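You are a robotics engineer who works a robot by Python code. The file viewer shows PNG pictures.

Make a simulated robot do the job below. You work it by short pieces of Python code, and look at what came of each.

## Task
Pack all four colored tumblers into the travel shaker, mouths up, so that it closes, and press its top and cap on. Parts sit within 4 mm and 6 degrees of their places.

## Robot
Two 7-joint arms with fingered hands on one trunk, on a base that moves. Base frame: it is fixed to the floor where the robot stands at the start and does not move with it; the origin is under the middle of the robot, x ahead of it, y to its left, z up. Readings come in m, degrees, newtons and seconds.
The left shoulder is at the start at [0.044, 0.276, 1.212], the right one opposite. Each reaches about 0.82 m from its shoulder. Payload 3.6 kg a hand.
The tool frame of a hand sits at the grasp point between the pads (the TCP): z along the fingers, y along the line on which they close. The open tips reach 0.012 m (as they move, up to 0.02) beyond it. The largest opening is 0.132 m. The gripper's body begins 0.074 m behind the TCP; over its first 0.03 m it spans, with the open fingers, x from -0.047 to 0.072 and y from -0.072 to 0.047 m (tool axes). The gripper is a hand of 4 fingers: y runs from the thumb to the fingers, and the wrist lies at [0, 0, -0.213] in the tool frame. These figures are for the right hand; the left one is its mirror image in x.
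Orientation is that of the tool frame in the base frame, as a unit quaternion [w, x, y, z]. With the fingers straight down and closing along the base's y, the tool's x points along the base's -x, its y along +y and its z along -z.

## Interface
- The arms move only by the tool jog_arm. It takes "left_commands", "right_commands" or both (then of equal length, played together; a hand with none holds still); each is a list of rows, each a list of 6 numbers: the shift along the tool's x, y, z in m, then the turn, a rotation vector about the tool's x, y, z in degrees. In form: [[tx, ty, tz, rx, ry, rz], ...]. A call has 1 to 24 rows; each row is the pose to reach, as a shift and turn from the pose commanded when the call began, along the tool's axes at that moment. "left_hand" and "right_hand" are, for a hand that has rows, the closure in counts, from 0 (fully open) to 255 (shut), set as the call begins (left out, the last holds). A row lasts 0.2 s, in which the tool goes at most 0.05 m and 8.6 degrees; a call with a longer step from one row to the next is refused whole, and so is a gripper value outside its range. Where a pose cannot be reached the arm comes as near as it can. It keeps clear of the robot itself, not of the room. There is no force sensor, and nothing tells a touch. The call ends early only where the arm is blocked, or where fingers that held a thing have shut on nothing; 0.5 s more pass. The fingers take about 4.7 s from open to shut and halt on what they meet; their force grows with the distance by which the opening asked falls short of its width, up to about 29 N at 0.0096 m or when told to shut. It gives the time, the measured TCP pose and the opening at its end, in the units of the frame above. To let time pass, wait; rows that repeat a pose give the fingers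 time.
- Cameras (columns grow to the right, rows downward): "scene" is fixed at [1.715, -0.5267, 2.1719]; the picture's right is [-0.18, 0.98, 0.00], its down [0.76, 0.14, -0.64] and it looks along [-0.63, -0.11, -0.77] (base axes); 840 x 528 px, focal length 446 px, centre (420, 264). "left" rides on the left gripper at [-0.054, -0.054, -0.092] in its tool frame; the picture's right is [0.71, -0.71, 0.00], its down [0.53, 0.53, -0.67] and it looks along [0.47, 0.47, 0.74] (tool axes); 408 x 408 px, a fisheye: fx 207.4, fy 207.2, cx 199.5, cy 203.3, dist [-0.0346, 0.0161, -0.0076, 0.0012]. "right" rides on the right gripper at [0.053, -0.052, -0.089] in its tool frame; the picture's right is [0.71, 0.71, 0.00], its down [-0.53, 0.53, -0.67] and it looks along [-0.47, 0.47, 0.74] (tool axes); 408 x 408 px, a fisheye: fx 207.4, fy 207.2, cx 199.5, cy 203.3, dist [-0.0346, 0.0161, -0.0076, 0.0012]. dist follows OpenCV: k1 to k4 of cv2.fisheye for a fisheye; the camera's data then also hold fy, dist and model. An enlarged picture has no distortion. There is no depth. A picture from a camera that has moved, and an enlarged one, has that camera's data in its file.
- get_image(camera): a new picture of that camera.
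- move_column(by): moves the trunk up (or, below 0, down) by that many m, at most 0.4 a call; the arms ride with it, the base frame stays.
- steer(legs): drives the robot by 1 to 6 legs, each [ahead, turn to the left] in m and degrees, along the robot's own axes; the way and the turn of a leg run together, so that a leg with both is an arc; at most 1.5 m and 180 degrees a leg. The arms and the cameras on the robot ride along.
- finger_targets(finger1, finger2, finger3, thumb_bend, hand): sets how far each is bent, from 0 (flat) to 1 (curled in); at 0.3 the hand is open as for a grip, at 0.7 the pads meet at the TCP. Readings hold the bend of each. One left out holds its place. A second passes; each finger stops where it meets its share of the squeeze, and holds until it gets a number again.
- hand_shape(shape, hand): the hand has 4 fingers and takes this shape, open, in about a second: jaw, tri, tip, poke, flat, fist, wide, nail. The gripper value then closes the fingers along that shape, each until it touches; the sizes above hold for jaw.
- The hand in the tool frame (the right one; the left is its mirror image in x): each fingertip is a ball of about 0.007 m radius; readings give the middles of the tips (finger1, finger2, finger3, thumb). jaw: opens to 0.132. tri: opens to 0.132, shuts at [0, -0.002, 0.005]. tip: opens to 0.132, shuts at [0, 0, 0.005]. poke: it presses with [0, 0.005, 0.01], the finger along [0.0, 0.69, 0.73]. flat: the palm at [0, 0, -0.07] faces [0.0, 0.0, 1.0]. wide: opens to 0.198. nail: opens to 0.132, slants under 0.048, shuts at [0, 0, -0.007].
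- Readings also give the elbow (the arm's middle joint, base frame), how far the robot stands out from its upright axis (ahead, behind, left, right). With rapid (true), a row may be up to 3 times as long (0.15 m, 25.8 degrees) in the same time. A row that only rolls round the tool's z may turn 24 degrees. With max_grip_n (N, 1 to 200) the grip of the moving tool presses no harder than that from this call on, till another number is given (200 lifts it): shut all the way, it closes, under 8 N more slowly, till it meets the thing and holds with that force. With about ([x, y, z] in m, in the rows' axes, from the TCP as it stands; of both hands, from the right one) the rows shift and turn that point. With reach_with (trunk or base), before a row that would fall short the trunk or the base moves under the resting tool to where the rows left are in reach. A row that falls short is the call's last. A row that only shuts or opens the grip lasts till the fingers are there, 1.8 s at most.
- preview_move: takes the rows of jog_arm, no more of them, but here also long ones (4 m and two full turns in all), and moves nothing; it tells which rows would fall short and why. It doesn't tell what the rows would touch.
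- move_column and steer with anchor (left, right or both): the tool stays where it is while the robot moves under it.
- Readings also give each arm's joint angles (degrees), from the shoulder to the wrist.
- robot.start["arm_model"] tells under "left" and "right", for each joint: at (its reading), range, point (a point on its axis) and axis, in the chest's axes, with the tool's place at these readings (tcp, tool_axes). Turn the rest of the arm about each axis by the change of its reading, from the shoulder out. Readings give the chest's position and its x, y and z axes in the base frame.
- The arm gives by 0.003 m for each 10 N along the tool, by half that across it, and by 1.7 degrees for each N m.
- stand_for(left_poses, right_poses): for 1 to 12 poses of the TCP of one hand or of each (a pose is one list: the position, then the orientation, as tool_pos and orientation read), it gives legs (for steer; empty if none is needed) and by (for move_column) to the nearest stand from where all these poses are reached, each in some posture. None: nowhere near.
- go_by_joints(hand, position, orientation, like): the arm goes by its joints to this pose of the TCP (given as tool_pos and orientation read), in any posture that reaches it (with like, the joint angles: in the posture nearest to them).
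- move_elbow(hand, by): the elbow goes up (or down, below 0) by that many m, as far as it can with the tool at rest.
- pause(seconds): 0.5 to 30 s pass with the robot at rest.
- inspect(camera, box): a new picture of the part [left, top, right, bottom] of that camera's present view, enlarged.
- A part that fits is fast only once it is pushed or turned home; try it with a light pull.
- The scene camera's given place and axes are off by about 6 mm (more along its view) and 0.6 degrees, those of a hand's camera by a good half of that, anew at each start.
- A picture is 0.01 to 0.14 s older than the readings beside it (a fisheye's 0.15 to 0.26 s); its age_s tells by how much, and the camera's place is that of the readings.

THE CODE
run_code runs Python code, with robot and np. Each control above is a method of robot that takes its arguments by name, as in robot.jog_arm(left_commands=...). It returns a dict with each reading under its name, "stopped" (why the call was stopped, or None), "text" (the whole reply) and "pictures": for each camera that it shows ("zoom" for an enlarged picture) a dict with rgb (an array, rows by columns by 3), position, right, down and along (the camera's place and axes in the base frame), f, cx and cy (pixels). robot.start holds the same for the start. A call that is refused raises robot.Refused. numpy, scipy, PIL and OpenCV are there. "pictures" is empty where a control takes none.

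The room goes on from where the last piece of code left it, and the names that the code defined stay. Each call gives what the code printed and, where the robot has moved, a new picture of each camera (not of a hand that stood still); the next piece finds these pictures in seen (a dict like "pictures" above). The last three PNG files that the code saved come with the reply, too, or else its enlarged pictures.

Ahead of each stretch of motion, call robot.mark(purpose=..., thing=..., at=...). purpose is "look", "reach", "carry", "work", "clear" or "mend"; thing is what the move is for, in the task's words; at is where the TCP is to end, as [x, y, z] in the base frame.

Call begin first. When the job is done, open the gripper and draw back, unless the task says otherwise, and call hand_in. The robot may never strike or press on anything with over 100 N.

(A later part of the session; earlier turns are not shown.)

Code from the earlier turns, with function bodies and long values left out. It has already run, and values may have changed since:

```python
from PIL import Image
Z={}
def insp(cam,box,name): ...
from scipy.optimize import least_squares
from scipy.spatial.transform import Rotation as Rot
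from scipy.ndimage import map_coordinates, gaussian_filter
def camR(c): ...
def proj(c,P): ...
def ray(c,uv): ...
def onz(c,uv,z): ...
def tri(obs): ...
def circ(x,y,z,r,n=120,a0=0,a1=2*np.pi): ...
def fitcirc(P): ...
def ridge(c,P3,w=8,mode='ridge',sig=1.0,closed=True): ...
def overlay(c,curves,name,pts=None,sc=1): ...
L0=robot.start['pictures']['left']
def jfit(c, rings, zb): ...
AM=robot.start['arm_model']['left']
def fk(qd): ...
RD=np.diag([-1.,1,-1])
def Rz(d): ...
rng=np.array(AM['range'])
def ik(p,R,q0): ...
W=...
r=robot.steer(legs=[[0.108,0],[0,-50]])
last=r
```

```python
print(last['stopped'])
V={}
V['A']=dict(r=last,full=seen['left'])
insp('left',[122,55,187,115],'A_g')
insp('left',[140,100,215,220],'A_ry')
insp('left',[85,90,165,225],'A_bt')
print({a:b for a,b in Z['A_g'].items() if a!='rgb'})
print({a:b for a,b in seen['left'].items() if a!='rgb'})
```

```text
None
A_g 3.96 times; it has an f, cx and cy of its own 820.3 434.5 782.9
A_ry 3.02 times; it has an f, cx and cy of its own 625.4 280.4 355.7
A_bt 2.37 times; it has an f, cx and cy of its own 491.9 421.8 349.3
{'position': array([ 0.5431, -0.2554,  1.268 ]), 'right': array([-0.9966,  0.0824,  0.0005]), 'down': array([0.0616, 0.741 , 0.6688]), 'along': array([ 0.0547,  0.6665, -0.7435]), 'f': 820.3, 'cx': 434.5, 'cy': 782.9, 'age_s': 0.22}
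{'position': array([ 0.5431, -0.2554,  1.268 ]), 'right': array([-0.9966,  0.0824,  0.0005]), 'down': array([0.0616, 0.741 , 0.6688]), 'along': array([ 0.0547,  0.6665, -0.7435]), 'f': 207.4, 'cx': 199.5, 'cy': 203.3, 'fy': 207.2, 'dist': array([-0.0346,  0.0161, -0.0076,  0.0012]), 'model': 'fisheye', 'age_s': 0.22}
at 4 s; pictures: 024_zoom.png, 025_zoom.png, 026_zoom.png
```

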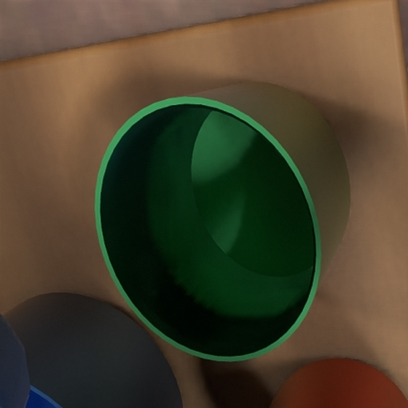

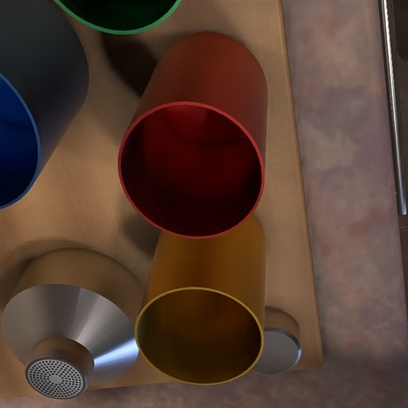

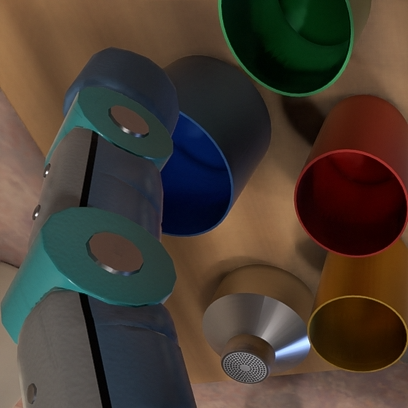

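```python
def edges(c,P3,ctr,w=6,sign=1,sig=0.8,closed=True,minc=4):
    im=gaussian_filter(c['rgb'].astype(float),(sig,sig,0))
    uv=proj(c,P3)-0.5
    t=(np.roll(uv,-1,0)-np.roll(uv,1,0)) if closed else np.gradient(uv,axis=0)
    t/=np.linalg.norm(t,axis=1)[:,None]; n=np.c_[t[:,1],-t[:,0]]
    if np.mean(np.sum(n*(uv-proj(c,ctr)),1))<0:n=-n
    s=np.arange(-w,w+.01,.1); out=[];H,Wd=im.shape[:2]
    for p,nn in zip(uv,n):
        q=p+s[:,None]*nn
        if q.min()<1 or q[:,0].max()>Wd-2 or q[:,1].max()>H-2: continue
        g=np.stack([map_coordinates(im[...,k],[q[:,1]+nn[1]*.7,q[:,0]+nn[0]*.7],order=1)-map_coordinates(im[...,k],[q[:,1]-nn[1]*.7,q[:,0]-nn[0]*.7],order=1) for k in range(3)],1)
        sc=sign*g.sum(1) if sign else np.abs(g).sum(1)
        i=np.argmax(sc)
        if sc[i]>minc and 0<i<len(s)-1: out.append(q[i]+0.5)
    return np.array(out)
def ransac(P,r0,tol=0.0003,dr=0.002):
    rs=np.random.RandomState(0);best=None
    for i in range(600):
        S=P[rs.choice(len(P),3,replace=False)]
        try:s=np.linalg.solve(np.c_[2*S[:,0],2*S[:,1],np.ones(3)],S[:,0]**2+S[:,1]**2)
        except: continue
        r=np.sqrt(s[2]+s[0]**2+s[1]**2)
        if abs(r-r0)>dr: continue
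        m=np.abs(np.hypot(P[:,0]-s[0],P[:,1]-s[1])-r)<tol
        if best is None or m.sum()>best.sum():best=m
    return best
def rimfit(c,q,z,w=6,sign=1,tol=0.0003,arc=None,dr=0.002,minc=6):
    for it,ww in enumerate((w,min(w,3))):
        P3=circ(q[0],q[1],z,q[2],180) if arc is None else circ(q[0],q[1],z,q[2],120,*np.radians(arc))
        uv=edges(c,P3,[q[0],q[1],z],w=ww,sign=sign,closed=arc is None,minc=minc)
        P=onz(c,uv,z);m=ransac(P,q[2],tol,dr);q,e=fitcirc(P[m])
    return q,e,uv[m]
OBS=[]
ZR={'green':1.018,'red':1.0155,'yellow':1.013,'blue':1.010}
for k,cn,p in [('green','A_g',[(101,205),(185,104),(315,250),(225,356)]),('red','A_ry',[(121,163),(187,105),(263,175),(198,236)]),('yellow','A_ry',[(138,330),(193,290),(262,338),(205,381)]),('blue','A_bt',[(180,115),(215,143),(231,190),(215,224),(180,234)])]:
    c=Z[cn];q,_=fitcirc(onz(c,p,ZR[k]));q,e,uv=rimfit(c,q,ZR[k],w=4)
    print(k,q,e,len(uv));OBS.append(dict(k=k,view='A',c=c,uv=uv))
overlay(Z['A_ry'],[],'o1.png',np.vstack([o['uv'] for o in OBS[1:3]])-.5,sc=2)
```

```text
green [ 0.6036 -0.2228  0.0272] 2.569450769551382e-05 180
red [ 0.5912 -0.1364  0.0301] 4.3799872482106275e-05 162
yellow [ 0.6041 -0.042   0.033 ] 5.6260885810274774e-05 172
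blue [ 0.6908 -0.1611  0.0364] 7.251404165638242e-05 61
at 4 s; pictures: o1.png
```

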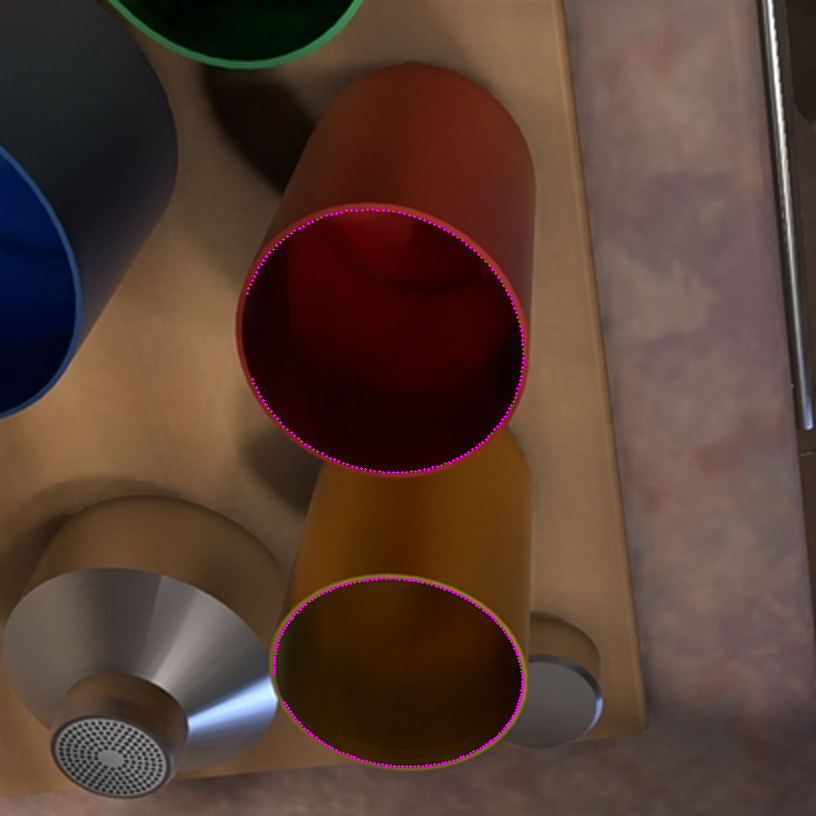

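```python
def q2R(q): return Rot.from_quat([q[1],q[2],q[3],q[0]]).as_matrix()
Rct=RD.T@camR(L0).T  # cam axes in tool frame (from start)
Rnow=camR(seen['left']).T@Rct.T
print(Rot.from_matrix(Rnow@RD.T).as_rotvec(degrees=True))
CP=np.array(last['left_tool_pos']);CRo=Rz(-49.85)@RD
LOG=[]
def rows_for(way,R1=None,v=0.03,nmin=2):
    pts=np.vstack([CP]+[np.array(w,float) for w in way])
    d=np.r_[0,np.cumsum(np.linalg.norm(np.diff(pts,axis=0),axis=1))]
    R1=CRo if R1 is None else R1
    rv=Rot.from_matrix(CRo.T@R1).as_rotvec(degrees=True)
    n=int(min(24,max(nmin,np.ceil(1.3*d[-1]/v),np.ceil(1.3*np.linalg.norm(rv)/7))))
    t=np.arange(1,n+1)/n; s=0.5*t+0.5*(0.5-0.5*np.cos(np.pi*t))
    rows=[]
    for si in s:
        p=np.array([np.interp(si*d[-1],d,pts[:,i]) for i in range(3)]) if d[-1]>0 else CP
        rows.append([float(x) for x in np.r_[CRo.T@(p-CP),rv*si]])
    return rows,pts[-1],R1
def show(r):
    print('stopped',r['stopped'],'t',r['time_s'],'cmd',CP,'tcp',r['left_tool_pos'],'ori',r['left_orientation'],'open',r['left_opening'])
    print(' tips',r['left_fingertips'],'bend',r['left_bend']);print(' q',r['left_joint angles'],'elbow',r['left_elbow'],'base',r['robot x, y, heading'],'chest',r['chest position'])
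    c=r['pictures'].get('left')
    if c is not None: print(' cam in cmd tool',CRo.T@(c['position']-CP),'rot err',Rot.from_matrix(camR(c).T@Rct.T@CRo.T).as_rotvec(degrees=True))
def go(way,R1=None,v=0.03,hand=None,nmin=2,**kw):
    global CP,CRo,last
    rows,p,R=rows_for(way,R1,v,nmin)
    if hand is not None: kw['left_hand']=int(hand)
    r=robot.jog_arm(left_commands=rows,**kw)
    CP=p;CRo=R;last=r;LOG.append((CP.copy(),CRo.copy(),r));show(r);return r
def cnt(w): return int(round(255*(1-w/0.132)))
robot.mark(purpose='reach',thing='green tumbler',at=[0.6036,-0.2228,1.018])
go([[0.59,-0.212,1.115],[0.6036,-0.2228,1.05]],Rz(-55)@RD,v=0.022,hand=cnt(0.080))
print(last['text'][-300:])
```

```text
[  0.0874   0.0242 -49.8014]
stopped None t 6.6 cmd [ 0.6036 -0.2228  1.05  ] tcp [0.6017, -0.2234, 1.0519] ori [-0.002, 0.461, 0.887, 0.001] open 0.0802
 tips [[-0.0457, 0.0, 0.0057], [0.0, 0.0461, 0.0055], [0.0466, 0.0002, 0.0056], [-0.0002, -0.048, 0.0059]] bend [0.46, 0.46, 0.46, 0.46]
 q [88.1, 52.4, -71.4, 93.0, -82.3, 92.5, -35.9] elbow [0.6649, 0.0553, 1.2487] base [0.138, 0.024, -50.0] chest [0.1401, 0.0215, 1.1896]
 about the tool's z of: [130.0, -210.0]
trunk travel left (down, up): [-0.467, 0.209]
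robot x, y, heading: [0.138, 0.024, -50.0]
stands out: [0.562, 0.26, 0.492, 0.472]
chest position: [0.1401, 0.0215, 1.1896]
chest axes: [[0.6444, -0.7645, -0.0176], [0.7646, 0.6445, 0.0], [0.0114, -0.0135, 0.9998]]
at 7 s; pictures: scene, left
```

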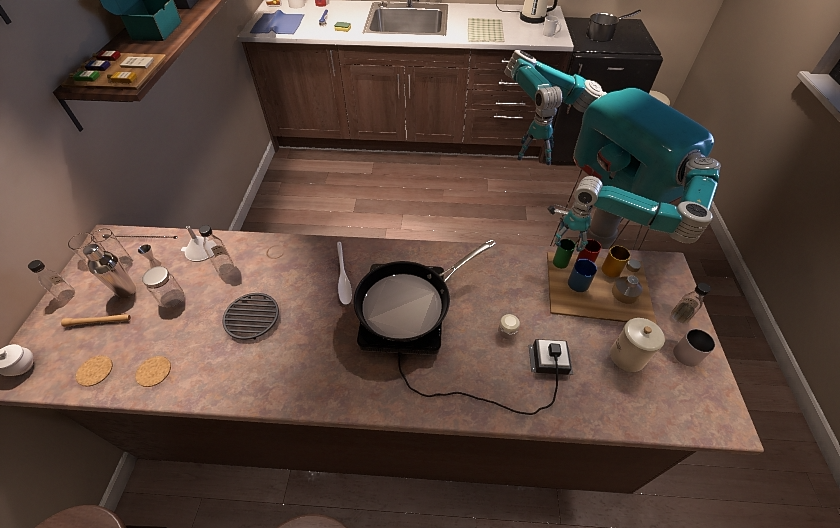

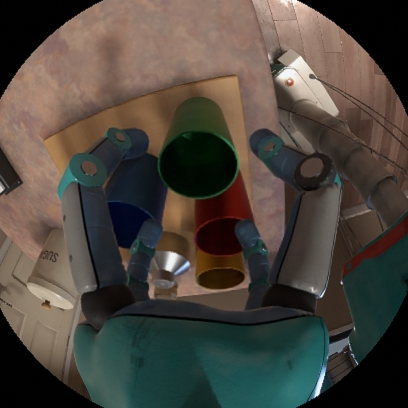

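```python
print(last['text']); print(last['pictures'].keys())
V['B']=dict(r=last,full=seen['left'],CP=CP.copy(),CR=CRo.copy())
def caminfo(c): print('cam',c['position'],' cam in cmd tool',CRo.T@(c['position']-CP),'in read tool',CRo.T@(c['position']-np.array(last['left_tool_pos'])),'rot err',Rot.from_matrix(camR(c).T@Rct.T@CRo.T).as_rotvec(degrees=True))
caminfo(seen['left'])
insp('left',[150,92,248,205],'B_g')
insp('left',[145,205,258,298],'B_ry')
insp('left',[95,150,180,255],'B_b')
caminfo(Z['B_g'])
EST={'green':[0.6036,-0.2228,0.0272],'red':[0.5912,-0.1364,0.0301],'yellow':[0.6041,-0.042,0.033],'blue':[0.6908,-0.1611,0.036]}
for k,cn in [('green','B_g'),('red','B_ry'),('yellow','B_ry'),('blue','B_b')]:
    c=Z[cn];q,e,uv=rimfit(c,EST[k],ZR[k],w=9)
    print(k,q,e,len(uv));OBS.append(dict(k=k,view='B',c=c,uv=uv))
overlay(Z['B_g'],[],'o1.png',OBS[4]['uv']-.5,sc=2)
overlay(Z['B_ry'],[],'o2.png',np.vstack([o['uv'] for o in OBS[5:7]])-.5,sc=2)
overlay(Z['B_b'],[],'o3.png',OBS[7]['uv']-.5,sc=2)
```

```text
time_s: 6.6
left_tool_pos: [0.6017, -0.2234, 1.0519]
left_orientation: [-0.002, 0.461, 0.887, 0.001]
left_opening: 0.0802
left_shape: jaw
left_bend: [0.46, 0.46, 0.46, 0.46]
left_fingertips: [[-0.0457, 0.0, 0.0057], [0.0, 0.0461, 0.0055], [0.0466, 0.0002, 0.0056], [-0.0002, -0.048, 0.0059]]
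left_joint angles: [88.1, 52.4, -71.4, 93.0, -82.3, 92.5, -35.9]
left_elbow: [0.6649, 0.0553, 1.2487]
right_tool_pos: [0.2829, -0.37, 1.1592]
right_orientation: [-0.001, 0.422, 0.906, 0.001]
right_opening: 0.1317
right_shape: jaw
right_bend: [0.3, 0.3, 0.3, 0.3]
right_fingertips: [[0.0718, 0.0004, 0.0044], [0.0001, 0.0712, 0.0053], [-0.0719, 0.0001, 0.005], [-0.0003, -0.0727, 0.0048]]
right_joint angles: [106.3, 55.0, -73.1, 106.2, -65.1, 94.6, 165.3]
right_elbow: [0.012, -0.4689, 1.3401]
left joints allow a turn about the tool's z of: [130.0, -210.0]
trunk travel left (down, up): [-0.467, 0.209]
robot x, y, heading: [0.138, 0.024, -50.0]
stands out: [0.562, 0.26, 0.492, 0.472]
chest position: [0.1401, 0.0215, 1.1896]
chest axes: [[0.6444, -0.7645, -0.0176], [0.7646, 0.6445, 0.0], [0.0114, -0.0135, 0.9998]]
dict_keys([])
cam [ 0.5893 -0.2976  1.1435]  cam in cmd tool [-0.0531 -0.0546 -0.0935] in read tool [-0.0537 -0.0527 -0.0916] rot err [0.1858 0.0806 0.087 ]
B_g 3.14 times; it has an f, cx and cy of its own 651.9 205.7 402.3
B_ry 3.23 times; it has an f, cx and cy of its own 669.8 196.2 29.4
B_b 3.42 times; it has an f, cx and cy of its own 708.9 440.1 207.2
cam [ 0.5893 -0.2976  1.1435]  cam in cmd tool [-0.0531 -0.0546 -0.0935] in read tool [-0.0537 -0.0527 -0.0916] rot err [0.1858 0.0806 0.087 ]
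green [ 0.6034 -0.2201  0.0285] 0.00010395838786246558 105
red [ 0.5907 -0.1312  0.0309] 5.5537398229627694e-05 103
yellow [ 0.6044 -0.035   0.034 ] 7.308675522699898e-05 146
blue [ 0.6922 -0.1572  0.0374] 7.249666159441642e-05 59
at 7 s; pictures: o1.png, o2.png, o3.png
```

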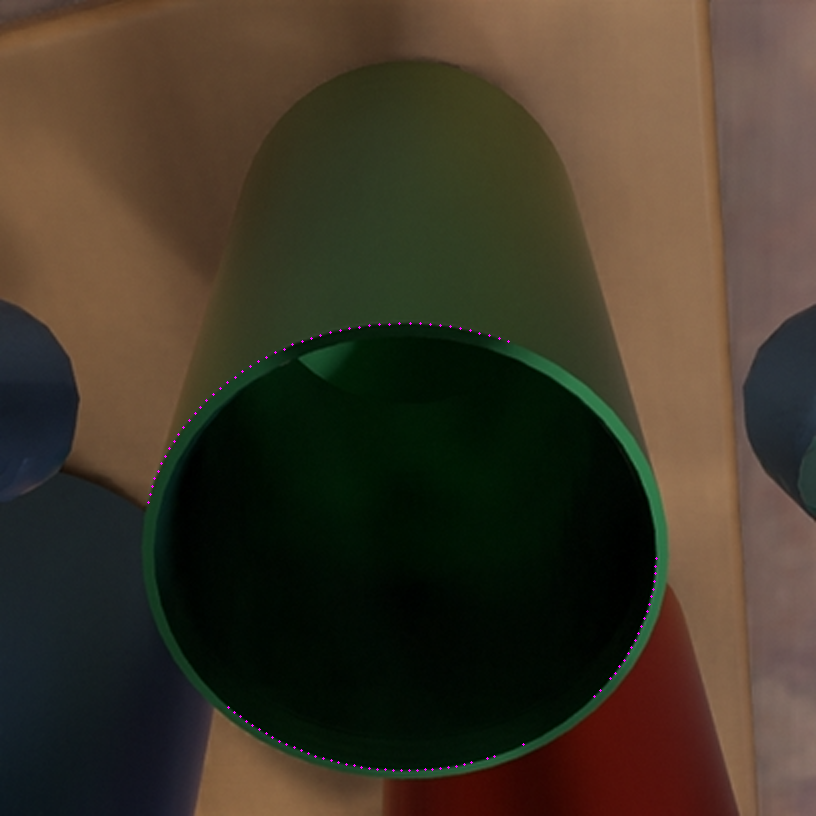

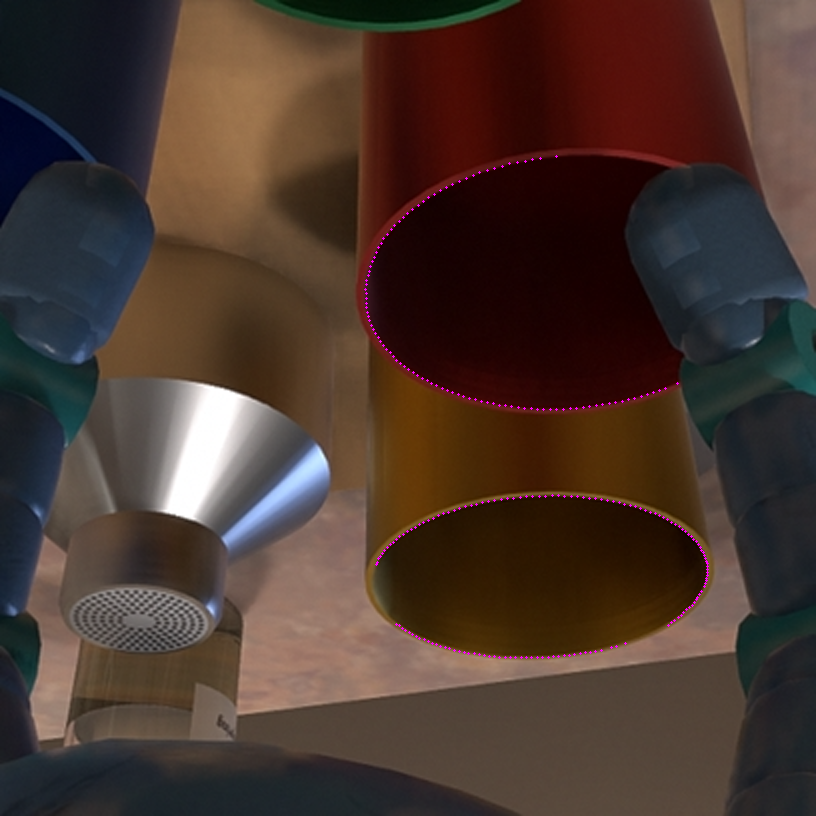

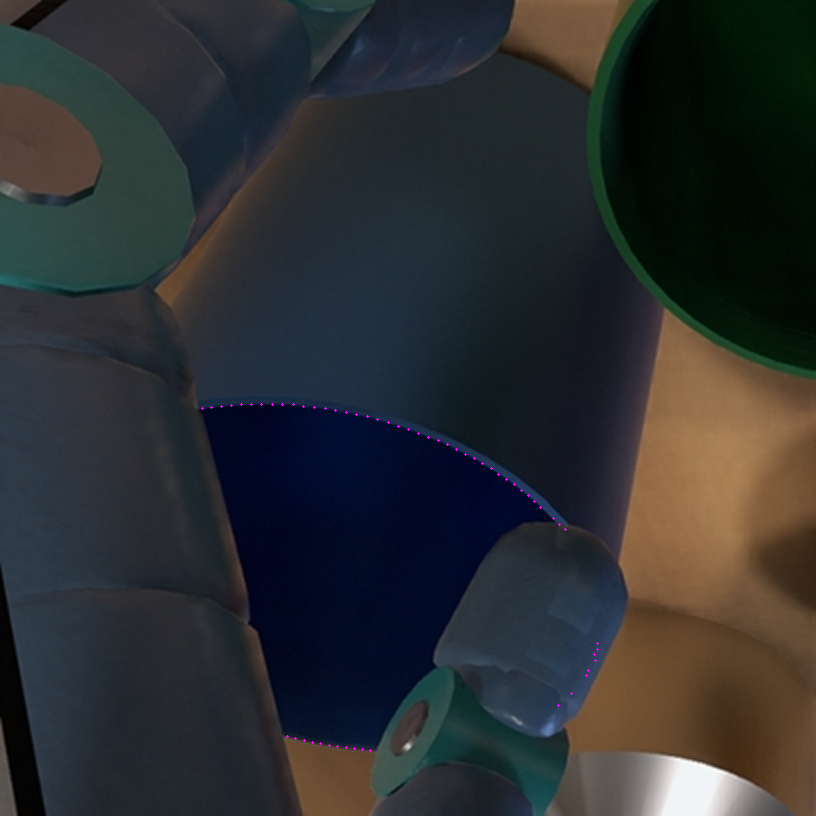

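```python
c=Z['B_g'];q,_=fitcirc(onz(c,np.array([(155,555),(410,337),(657,555),(405,771),(298,359),(560,380)])/2,1.018));q,e,uv=rimfit(c,q,1.018,w=2,minc=2);print(q,e,len(uv));OBS[4]['uv']=uv
u=OBS[7]['uv'];OBS[7]['uv']=u[~((u[:,0]>200)&(u[:,1]>280))]
def joint(k,views=None):
    O=[o for o in OBS if o['k']==k and (views is None or o['view'] in views)]
    f=lambda p:np.concatenate([(np.linalg.norm(onz(o['c'],o['uv'],p[2])[:,:2]-p[:2],axis=1)-p[3])/np.sqrt(len(o['uv'])) for o in O])
    r=least_squares(f,[EST[k][0],EST[k][1],ZR[k],EST[k][2]],x_scale=1e-3,xtol=1e-14,ftol=1e-14,gtol=1e-16)
    print(k,r.x,[ (o['view'],fitcirc(onz(o['c'],o['uv'],r.x[2]))[0]) for o in O]);return r.x
for k in ZR: joint(k)
print('strainer',tri([(Z['A_ry'],(55.5,379.5)),(Z['B_ry'],(69,310.5))]))
for z in (1.024,1.025):
  print('outer',fitcirc(onz(Z['B_g'],np.array([(142,555),(410,324),(669,555),(405,779)])/2,z)))
for zb in (0.918,0.922,0.926):
  print(zb,fitcirc(onz(Z['B_g'],np.array([(250,170),(290,107),(350,70),(415,59),(480,72),(535,115),(568,175)])/2,zb)),fitcirc(onz(Z['A_g'],[(255,82),(295,94),(330,130),(350,185),(347,230)],zb)))
print('corner',tri([(V['A']['full'],(191.5,48)),(V['B']['full'],(237,74.5))]),tri([(V['A']['full'],(55,89)),(V['B']['full'],(44.5,138))]))
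```

```text
[ 0.6032 -0.2194  0.0279] 3.0920271662439325e-05 173
scipy/optimize/_lsq/least_squares.py:905: UserWarning: Setting `gtol` below the machine epsilon (2.22e-16) effectively disables the corresponding termination condition.
  ftol, xtol, gtol = check_tolerance(ftol, xtol, gtol, method)
green [ 0.6022 -0.2236  1.0247  0.0264] [('A', array([ 0.602 , -0.2237,  0.0264])), ('B', array([ 0.6025, -0.2236,  0.0264]))]
red [ 0.5902 -0.1393  1.0217  0.0295] [('A', array([ 0.59  , -0.1393,  0.0294])), ('B', array([ 0.5906, -0.1392,  0.0294]))]
yellow [ 0.6032 -0.047   1.019   0.0323] [('A', array([ 0.6027, -0.047 ,  0.0322])), ('B', array([ 0.6037, -0.047 ,  0.0325]))]
blue [ 0.6876 -0.1633  1.0158  0.0357] [('A', array([ 0.6874, -0.1632,  0.0356])), ('B', array([ 0.6879, -0.1634,  0.0357]))]
strainer (array([ 0.6988, -0.0069,  0.9997]), [0.0004814660567777338, 0.0004814660567779686])
outer (array([ 0.6025, -0.223 ,  0.0279]), np.float64(2.009984594491393e-05))
outer (array([ 0.6024, -0.2237,  0.0277]), np.float64(1.993170574426592e-05))
0.918 (array([ 0.6024, -0.2213,  0.0285]), np.float64(0.00012710138272862062)) (array([ 0.6047, -0.222 ,  0.0295]), np.float64(4.570568203337427e-05))
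0.922 (array([ 0.6022, -0.2226,  0.028 ]), np.float64(0.00012503499305107843)) (array([ 0.604 , -0.2223,  0.0292]), np.float64(4.521620302241902e-05))
0.926 (array([ 0.6019, -0.224 ,  0.0275]), np.float64(0.00012296128349510022)) (array([ 0.6033, -0.2227,  0.0289]), np.float64(4.472562495522192e-05))
corner (array([ 0.5539, -0.2677,  0.9138]), [0.0010307567542468688, 0.0010307567542465837]) (array([ 0.823 , -0.257 ,  0.9133]), [6.112311021246088e-05, 6.112311021256605e-05])
at 7 s; pictures: none, as the robot has not moved
```

```python
CAMT=np.array([-0.054,-0.0536,-0.0917])
def toolcam(c,pos=None):
    d=dict(c);d['position']=CAMT if pos is None else pos;d['right'],d['down'],d['along']=Rct.T;return d
def ballsil(c,p,r,n=40):
    d=p-c['position'];L=np.linalg.norm(d);d/=L;a=np.cross(d,[0,0,1.]);a/=np.linalg.norm(a);b=np.cross(d,a)
    t=np.linspace(0,2*np.pi,n,endpoint=False);rr=r*np.sqrt(1-(r/L)**2)
    return p-d*r*r/L+rr*(np.cos(t)[:,None]*a+np.sin(t)[:,None]*b)
insp('left',[95,110,160,175],'B_f1');insp('left',[240,115,305,180],'B_f2');insp('left',[120,205,280,275],'B_f3')
for i,n in enumerate(['B_f1','B_f2','B_f3']):
    c=toolcam(Z[n]);overlay(c,[ballsil(c,np.array(p),0.007) for p in last['left_fingertips']]+[np.array(last['left_fingertips'])],f'o{i+1}.png',sc=2)
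```

```text
B_f1 4.74 times; it has an f, cx and cy of its own 983.9 599.1 540.3
B_f2 4.78 times; it has an f, cx and cy of its own 991.6 -197.5 513.8
B_f3 2.30 times; it has an f, cx and cy of its own 476.0 202.4 110.2
at 7 s; pictures: o1.png, o2.png, o3.png
```

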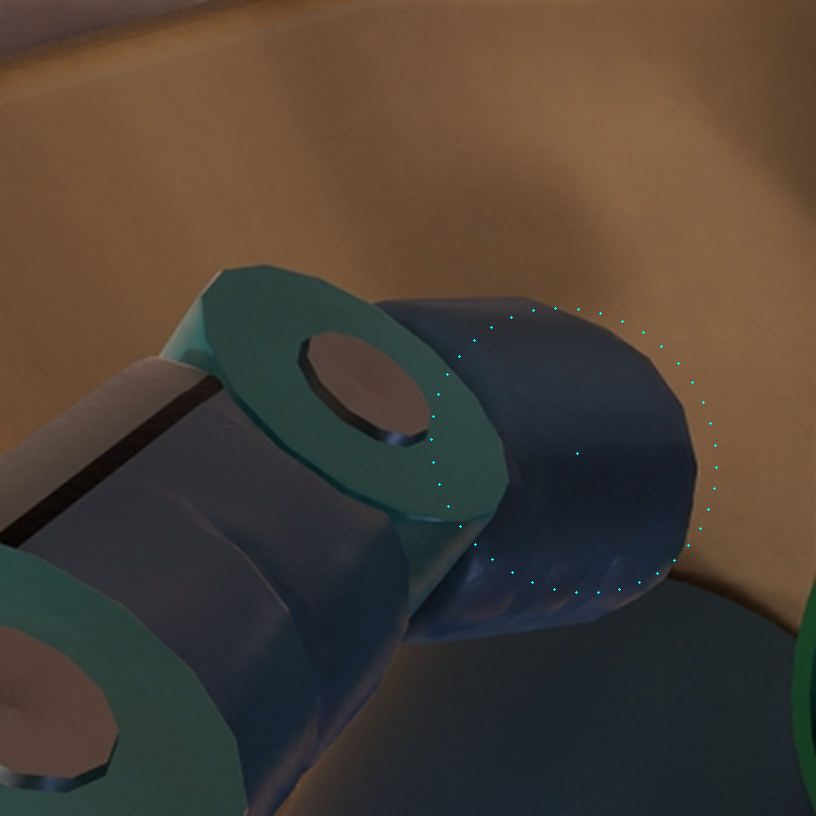

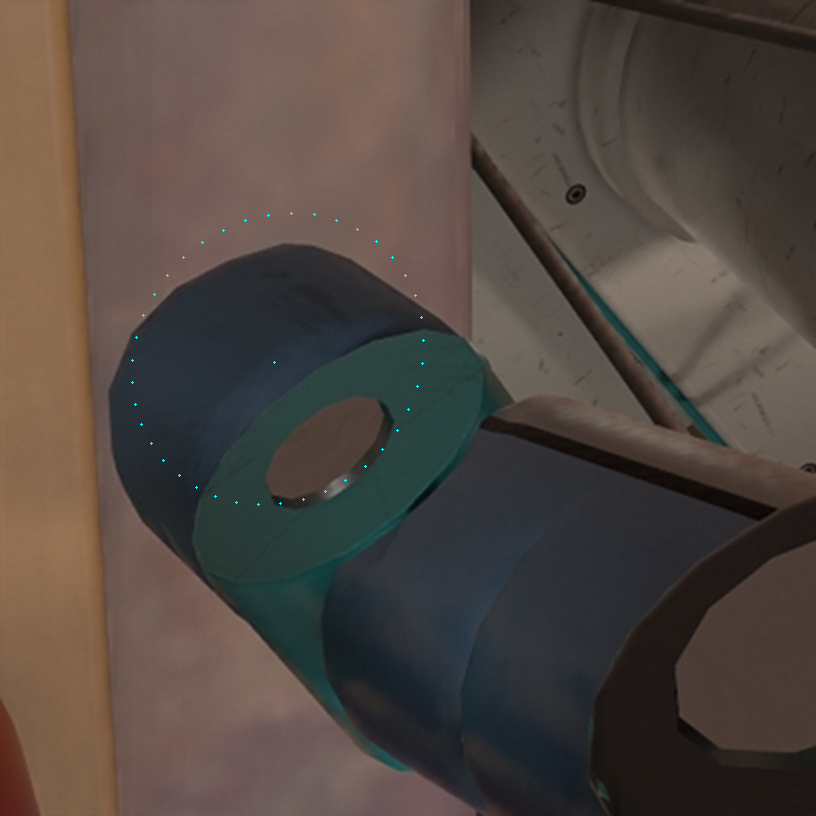

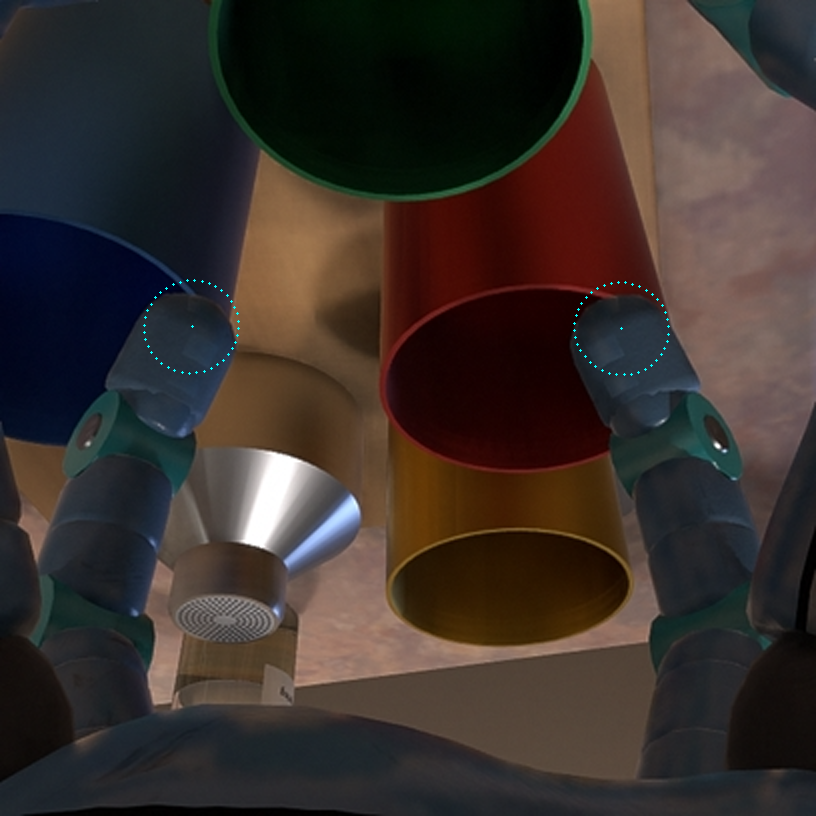

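```python
def grip(h,n=1,**kw):
    global last
    r=robot.jog_arm(left_commands=[[0.]*6]*n,left_hand=int(h),**kw);last=r;LOG.append((CP.copy(),CRo.copy(),r));show(r);return r
robot.mark(purpose='reach',thing='green tumbler',at=[0.603,-0.2232,1.023])
go([[0.603,-0.2232,1.023]],v=0.012)
grip(255,max_grip_n=12)
```

```text
stopped None t 7.6 cmd [ 0.603  -0.2232  1.023 ] tcp [0.6021, -0.2219, 1.0246] ori [-0.001, 0.461, 0.887, 0.0] open 0.0802
 tips [[-0.0457, 0.0, 0.0057], [0.0, 0.0461, 0.0055], [0.0466, 0.0002, 0.0056], [-0.0002, -0.048, 0.0059]] bend [0.46, 0.46, 0.46, 0.46]
 q [85.6, 52.0, -72.5, 94.0, -84.5, 90.0, -35.5] elbow [0.6685, 0.0601, 1.2361] base [0.138, 0.024, -50.0] chest [0.1401, 0.0216, 1.1895]
stopped None t 9.6 cmd [ 0.603  -0.2232  1.023 ] tcp [0.6023, -0.2218, 1.0245] ori [-0.001, 0.461, 0.888, 0.001] open 0.0503
 tips [[-0.0332, -0.0008, 0.0051], [-0.0001, 0.0307, 0.0052], [0.0292, 0.0005, 0.0054], [-0.0001, -0.032, 0.0048]] bend [0.53, 0.55, 0.57, 0.55]
 q [85.6, 52.0, -72.5, 94.0, -84.5, 90.0, -35.5] elbow [0.6685, 0.0601, 1.2361] base [0.138, 0.024, -50.0] chest [0.1401, 0.0215, 1.1895]
at 10 s; pictures: scene, left
```

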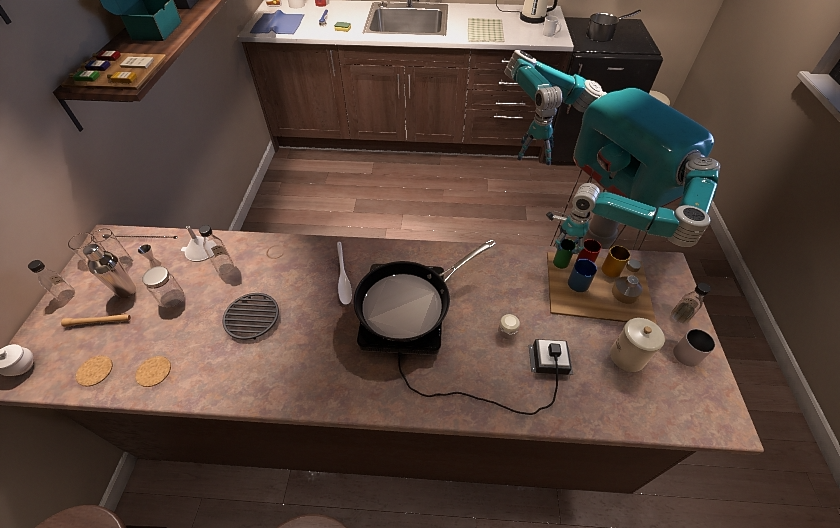

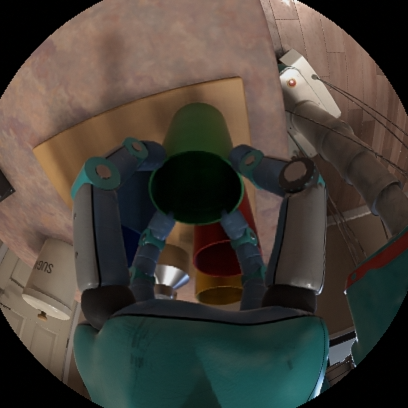

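```python
def keep(n): V[n]=dict(r=last,full=seen['left'],CP=CP.copy(),CR=CRo.copy());caminfo(seen['left'])
keep('C')
insp('left',[135,100,265,250],'C_g');insp('left',[170,205,270,310],'C_r')
overlay(Z['C_g'],[circ(0.6023,-0.2236,1.0247,0.0264),circ(0.6023,-0.2236,0.9245,0.0277)],'o1.png',sc=2)
overlay(Z['C_r'],[circ(0.5902,-0.1393,1.0217,0.0294),circ(0.6032,-0.047,1.019,0.0323)],'o2.png',sc=2)
```

```text
cam [ 0.5898 -0.2976  1.117 ]  cam in cmd tool [-0.0534 -0.0535 -0.094 ] in read tool [-0.0549 -0.0537 -0.0925] rot err [ 0.1128 -0.028   0.0325]
C_g 2.42 times; it has an f, cx and cy of its own 502.1 202.3 287.8
C_r 3.32 times; it has an f, cx and cy of its own 688.1 122.3 -6.0
at 10 s; pictures: o1.png, o2.png
```

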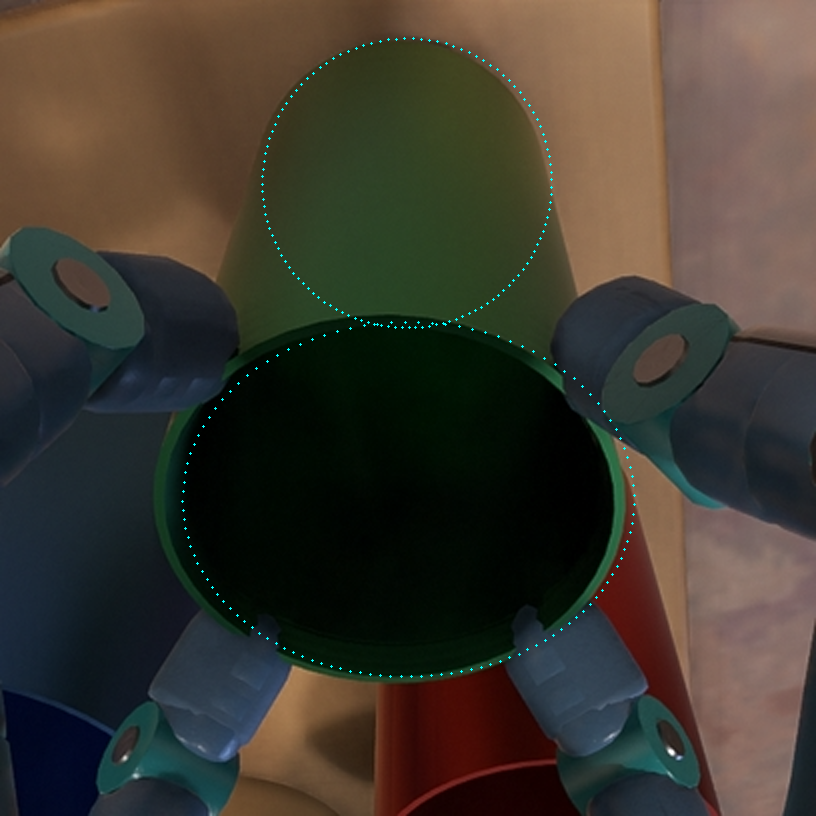

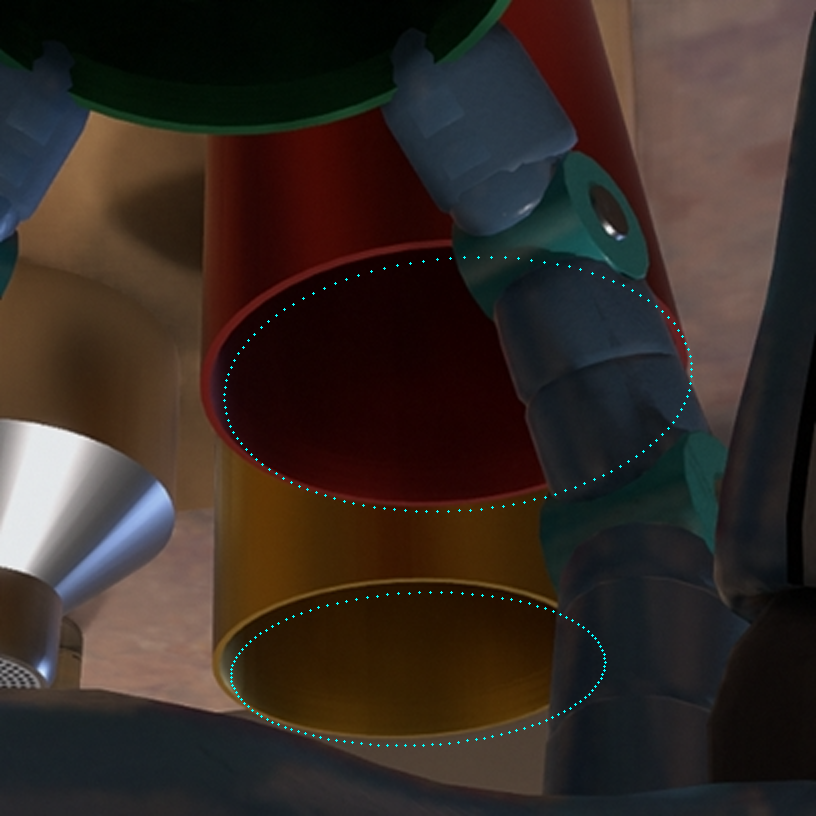

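```python
robot.mark(purpose='carry',thing='green tumbler',at=[0.591,-0.139,1.033])
go([[0.603,-0.2232,1.10],[0.602,-0.217,1.128],[0.600,-0.203,1.141],[0.594,-0.16,1.141],[0.591,-0.139,1.129]],v=0.025)
keep('D')
insp('left',[135,80,265,235],'D_g');insp('left',[155,85,240,160],'D_b')
```

```text
stopped stopped in row 4 (left hand): the held thing left the tool; the commanded pose is now the measured one t 10.6 cmd [ 0.591 -0.139  1.129] tcp [0.6006, -0.2229, 1.0772] ori [-0.001, 0.461, 0.887, 0.001] open 0.0316
 tips [[-0.0121, -0.0002, -0.0003], [0.0, 0.0096, -0.0014], [0.0102, 0.0007, -0.0015], [-0.0003, -0.0156, 0.0005]] bend [0.69, 0.71, 0.71, 0.61]
 q [90.0, 52.8, -70.0, 92.4, -80.6, 94.8, -36.0] elbow [0.6657, 0.0617, 1.2594] base [0.138, 0.024, -50.0] chest [0.1398, 0.0216, 1.1896]
cam [ 0.5898 -0.2976  1.117 ]  cam in cmd tool [-0.1292 -0.092   0.012 ] in read tool [-0.055  -0.0517 -0.0398] rot err [ 0.1128 -0.028   0.0325]
D_g 2.24 times; it has an f, cx and cy of its own 464.5 202.3 333.4
D_b 4.14 times; it has an f, cx and cy of its own 858.2 213.8 579.9
at 12 s; pictures: scene, left, 041_zoom.png, 042_zoom.png
```

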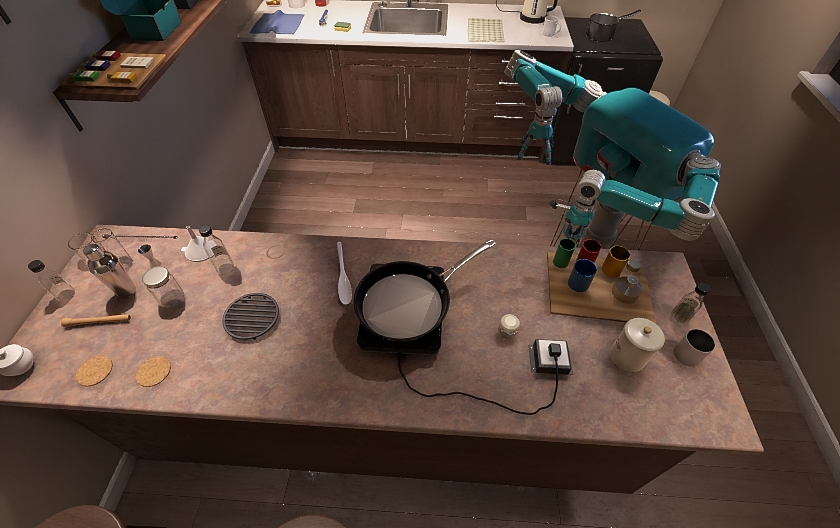

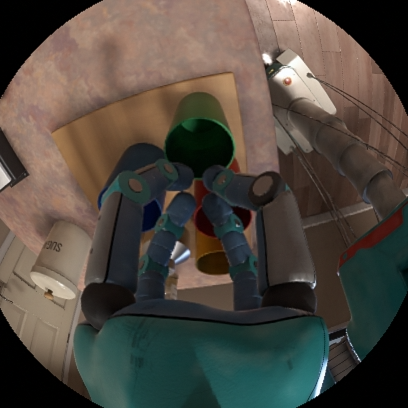

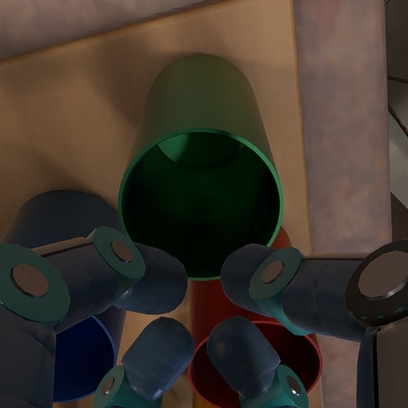

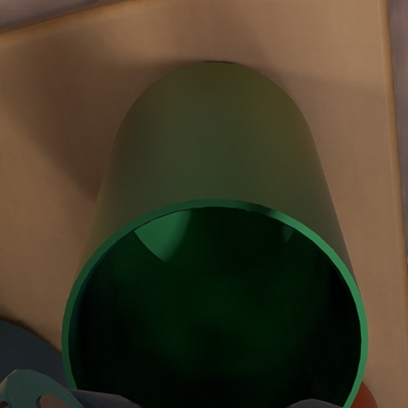

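```python
CP=np.array(last['left_tool_pos']);CRo=q2R(last['left_orientation'])
def keep(n):
    c=robot.get_image(camera='left')['pictures']['left'];V[n]=dict(r=last,full=c,CP=CP.copy(),CR=CRo.copy());caminfo(c)
keep('D')
def fit_known_r(c,uv,r,z0):
    q,_=fitcirc(onz(c,uv,z0));s=r/q[2];return c['position']+s*(np.array([q[0],q[1],z0])-c['position'])
c=toolcam(Z['C_g'])
print('rim in tool at grip',fit_known_r(c,np.array([(153,495),(395,315),(627,495),(390,683),(262,352),(500,337)])/2,0.0278,0.0))
overlay(c,[ballsil(c,np.array(p),0.007) for p in V['C']['r']['left_fingertips']],'o1.png',sc=3)
im=Image.open('o1.png');a=(255*(np.array(im)/255.)**0.6).astype('uint8');Image.fromarray(a[330:1180,130:1100]).save('o1.png')
c=Z['D_g'];q,_=fitcirc(onz(c,[(123,205),(200,133),(279,205),(203,276)],1.0247));q,e,uv=rimfit(c,q,1.0247,w=2,minc=2);print(q,e,len(uv),fit_known_r(c,uv,0.0264,1.0247));OBS.append(dict(k='green',view='D',c=c,uv=uv))
insp('left',[155,150,245,240],'D_t')
c=toolcam(Z['D_t']);overlay(c,[ballsil(c,np.array(p),0.007) for p in last['left_fingertips']],'o2.png',sc=2)
print(robot.get_image(camera='left')['text'])
```

```text
cam [ 0.5886 -0.2977  1.1678]  cam in cmd tool [-0.0541 -0.0527 -0.0908] in read tool [-0.0541 -0.0527 -0.0908] rot err [0.1179 0.0175 0.0466]
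rim in tool at grip [-0.0011  0.0012  0.0019]
[ 0.6019 -0.2242  0.0264] 4.960868871645846e-05 132 [ 0.6019 -0.2242  1.0247]
D_t 4.34 times; it has an f, cx and cy of its own 899.8 201.5 242.8
taken
at 12 s; pictures: o1.png, o2.png
```

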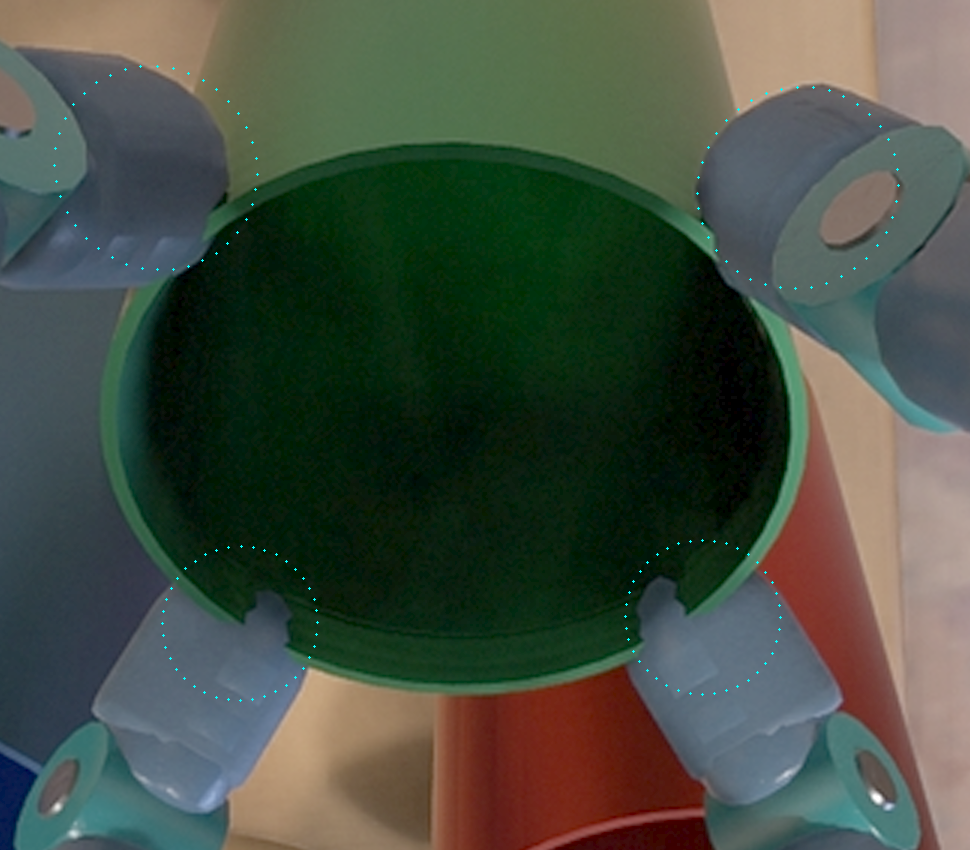

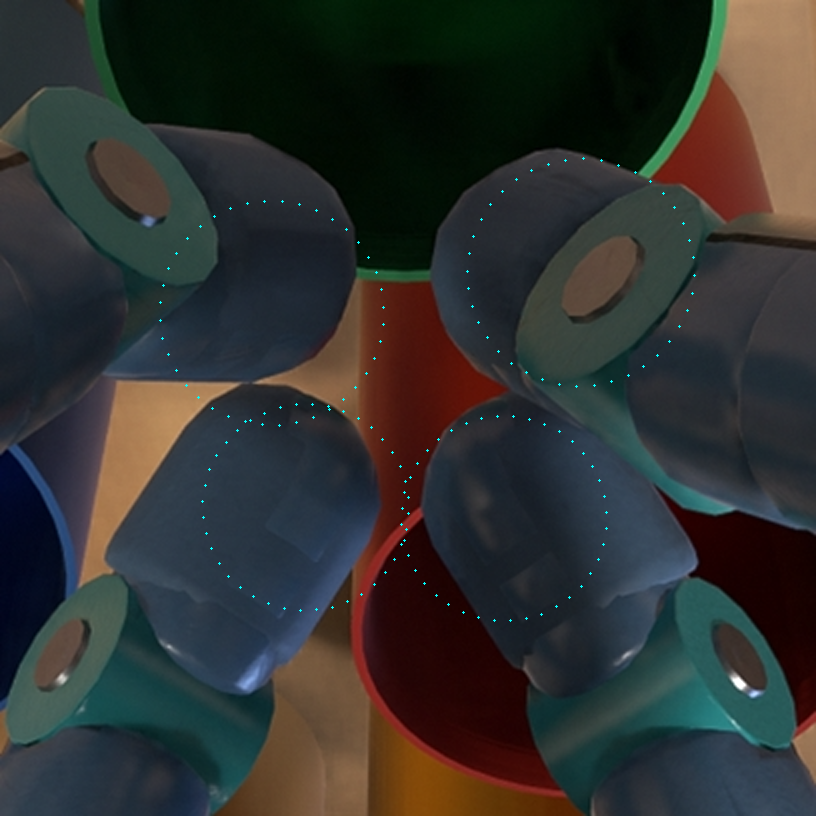

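```python
CRo=Rz(-54.93)@RD
BIAS=np.array([0.001,0.001,-0.001])
pt=fit_known_r(toolcam(Z['D_g']),OBS[-1]['uv'],0.0264,0.05);print(pt)
tgt=CP+CRo@(pt-np.array([0.001,0.001,-0.0075]));print(tgt)
robot.mark(purpose='mend',thing='green tumbler',at=tgt.tolist())
go([tgt+[0,0,0.024]],hand=cnt(0.074),nmin=8)
if last['left_opening']>0.067:
    go([tgt],v=0.012)
    keep('E');insp('left',[135,100,265,250],'E_g')
```

```text
[-0.0018 -0.001   0.0515]
[ 0.6006 -0.2263  1.0182]
stopped None t 13.5 cmd [ 0.6006 -0.2263  1.0422] tcp [0.5993, -0.2243, 1.0399] ori [-0.002, 0.46, 0.888, 0.001] open 0.0742
 tips [[-0.0443, -0.0002, 0.0053], [-0.0003, 0.0438, 0.0049], [0.0437, -0.0003, 0.0054], [-0.0007, -0.0447, 0.0047]] bend [0.48, 0.48, 0.48, 0.47]
 q [86.9, 51.7, -71.5, 93.0, -83.5, 91.7, -35.6] elbow [0.6668, 0.0535, 1.2443] base [0.138, 0.024, -50.0] chest [0.1401, 0.0215, 1.1895]
stopped None t 14.3 cmd [ 0.6006 -0.2263  1.0182] tcp [0.5994, -0.2261, 1.0151] ori [-0.002, 0.46, 0.888, 0.001] open 0.0742
 tips [[-0.0443, -0.0002, 0.0053], [-0.0003, 0.0438, 0.0049], [0.0437, -0.0003, 0.0054], [-0.0007, -0.0447, 0.0047]] bend [0.48, 0.48, 0.48, 0.47]
 q [84.7, 51.0, -72.6, 93.4, -85.5, 89.5, -35.4] elbow [0.6674, 0.0531, 1.234] base [0.138, 0.024, -50.0] chest [0.1401, 0.0215, 1.1895]
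cam [ 0.5881 -0.3027  1.1064]  cam in cmd tool [-0.0553 -0.0541 -0.0882] in read tool [-0.0562 -0.0533 -0.0913] rot err [0.1535 0.1095 0.0055]
E_g 2.42 times; it has an f, cx and cy of its own 502.1 202.3 287.8
at 14 s; pictures: scene, left, 050_zoom.png
```

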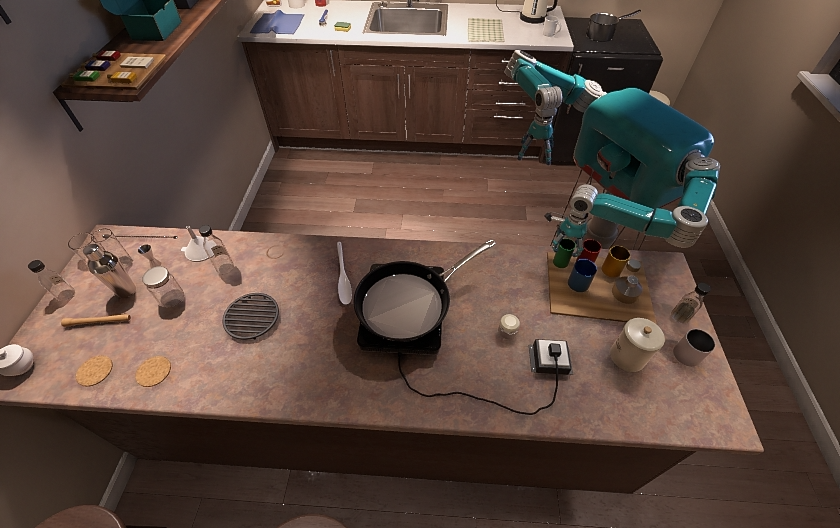

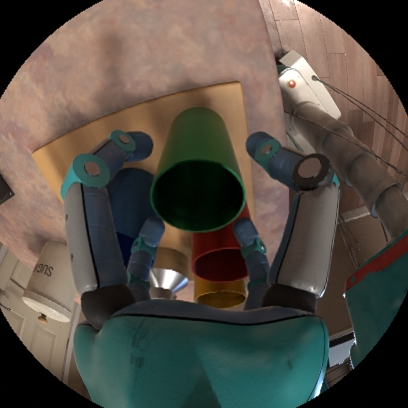

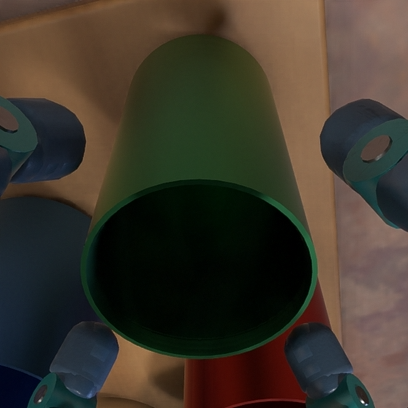

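```python
CP=CP+np.array([-0.0007,0.0002,-0.003])
c=toolcam(Z['E_g']);q,_=fitcirc(onz(c,[(87,272),(198,187),(312,272),(197,355)],-0.009));q,e,uv=rimfit(c,q,-0.009,w=2,minc=2);print(q,e,len(uv),fit_known_r(c,uv,0.0264,-0.009))
grip(255,max_grip_n=14)
keep('F');insp('left',[135,100,265,250],'F_g')
c=toolcam(Z['F_g']);q,e,uv=rimfit(c,q,-0.009,w=5,minc=2);print(q,e,len(uv),fit_known_r(c,uv,0.0264,-0.009))
overlay(c,[],'o1.png',uv-.5,sc=2)
```

```text
[-0.0029 -0.0018  0.0245] 2.9193252538493863e-05 169 [ 0.0011  0.0023 -0.0025]
stopped None t 16.0 cmd [ 0.5999 -0.2261  1.0152] tcp [0.5995, -0.2261, 1.0151] ori [-0.002, 0.46, 0.888, 0.001] open 0.0505
 tips [[-0.0311, 0.0003, 0.0052], [0.0003, 0.0323, 0.0049], [0.0313, 0.0005, 0.0054], [0.0005, -0.0311, 0.0046]] bend [0.55, 0.55, 0.55, 0.55]
 q [84.7, 51.0, -72.5, 93.4, -85.5, 89.5, -35.4] elbow [0.6688, 0.0553, 1.2295] base [0.138, 0.024, -50.0] chest [0.1401, 0.0215, 1.1895]
cam [ 0.5881 -0.3026  1.1065]  cam in cmd tool [-0.0558 -0.0536 -0.0913] in read tool [-0.0561 -0.0533 -0.0914] rot err [ 0.1131  0.0949 -0.0067]
F_g 2.42 times; it has an f, cx and cy of its own 502.1 202.3 287.8
[-0.0039 -0.0032  0.0246] 0.000103230597019284 90 [-0.0002  0.0006 -0.0029]
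at 16 s; pictures: scene, left, o1.png
```

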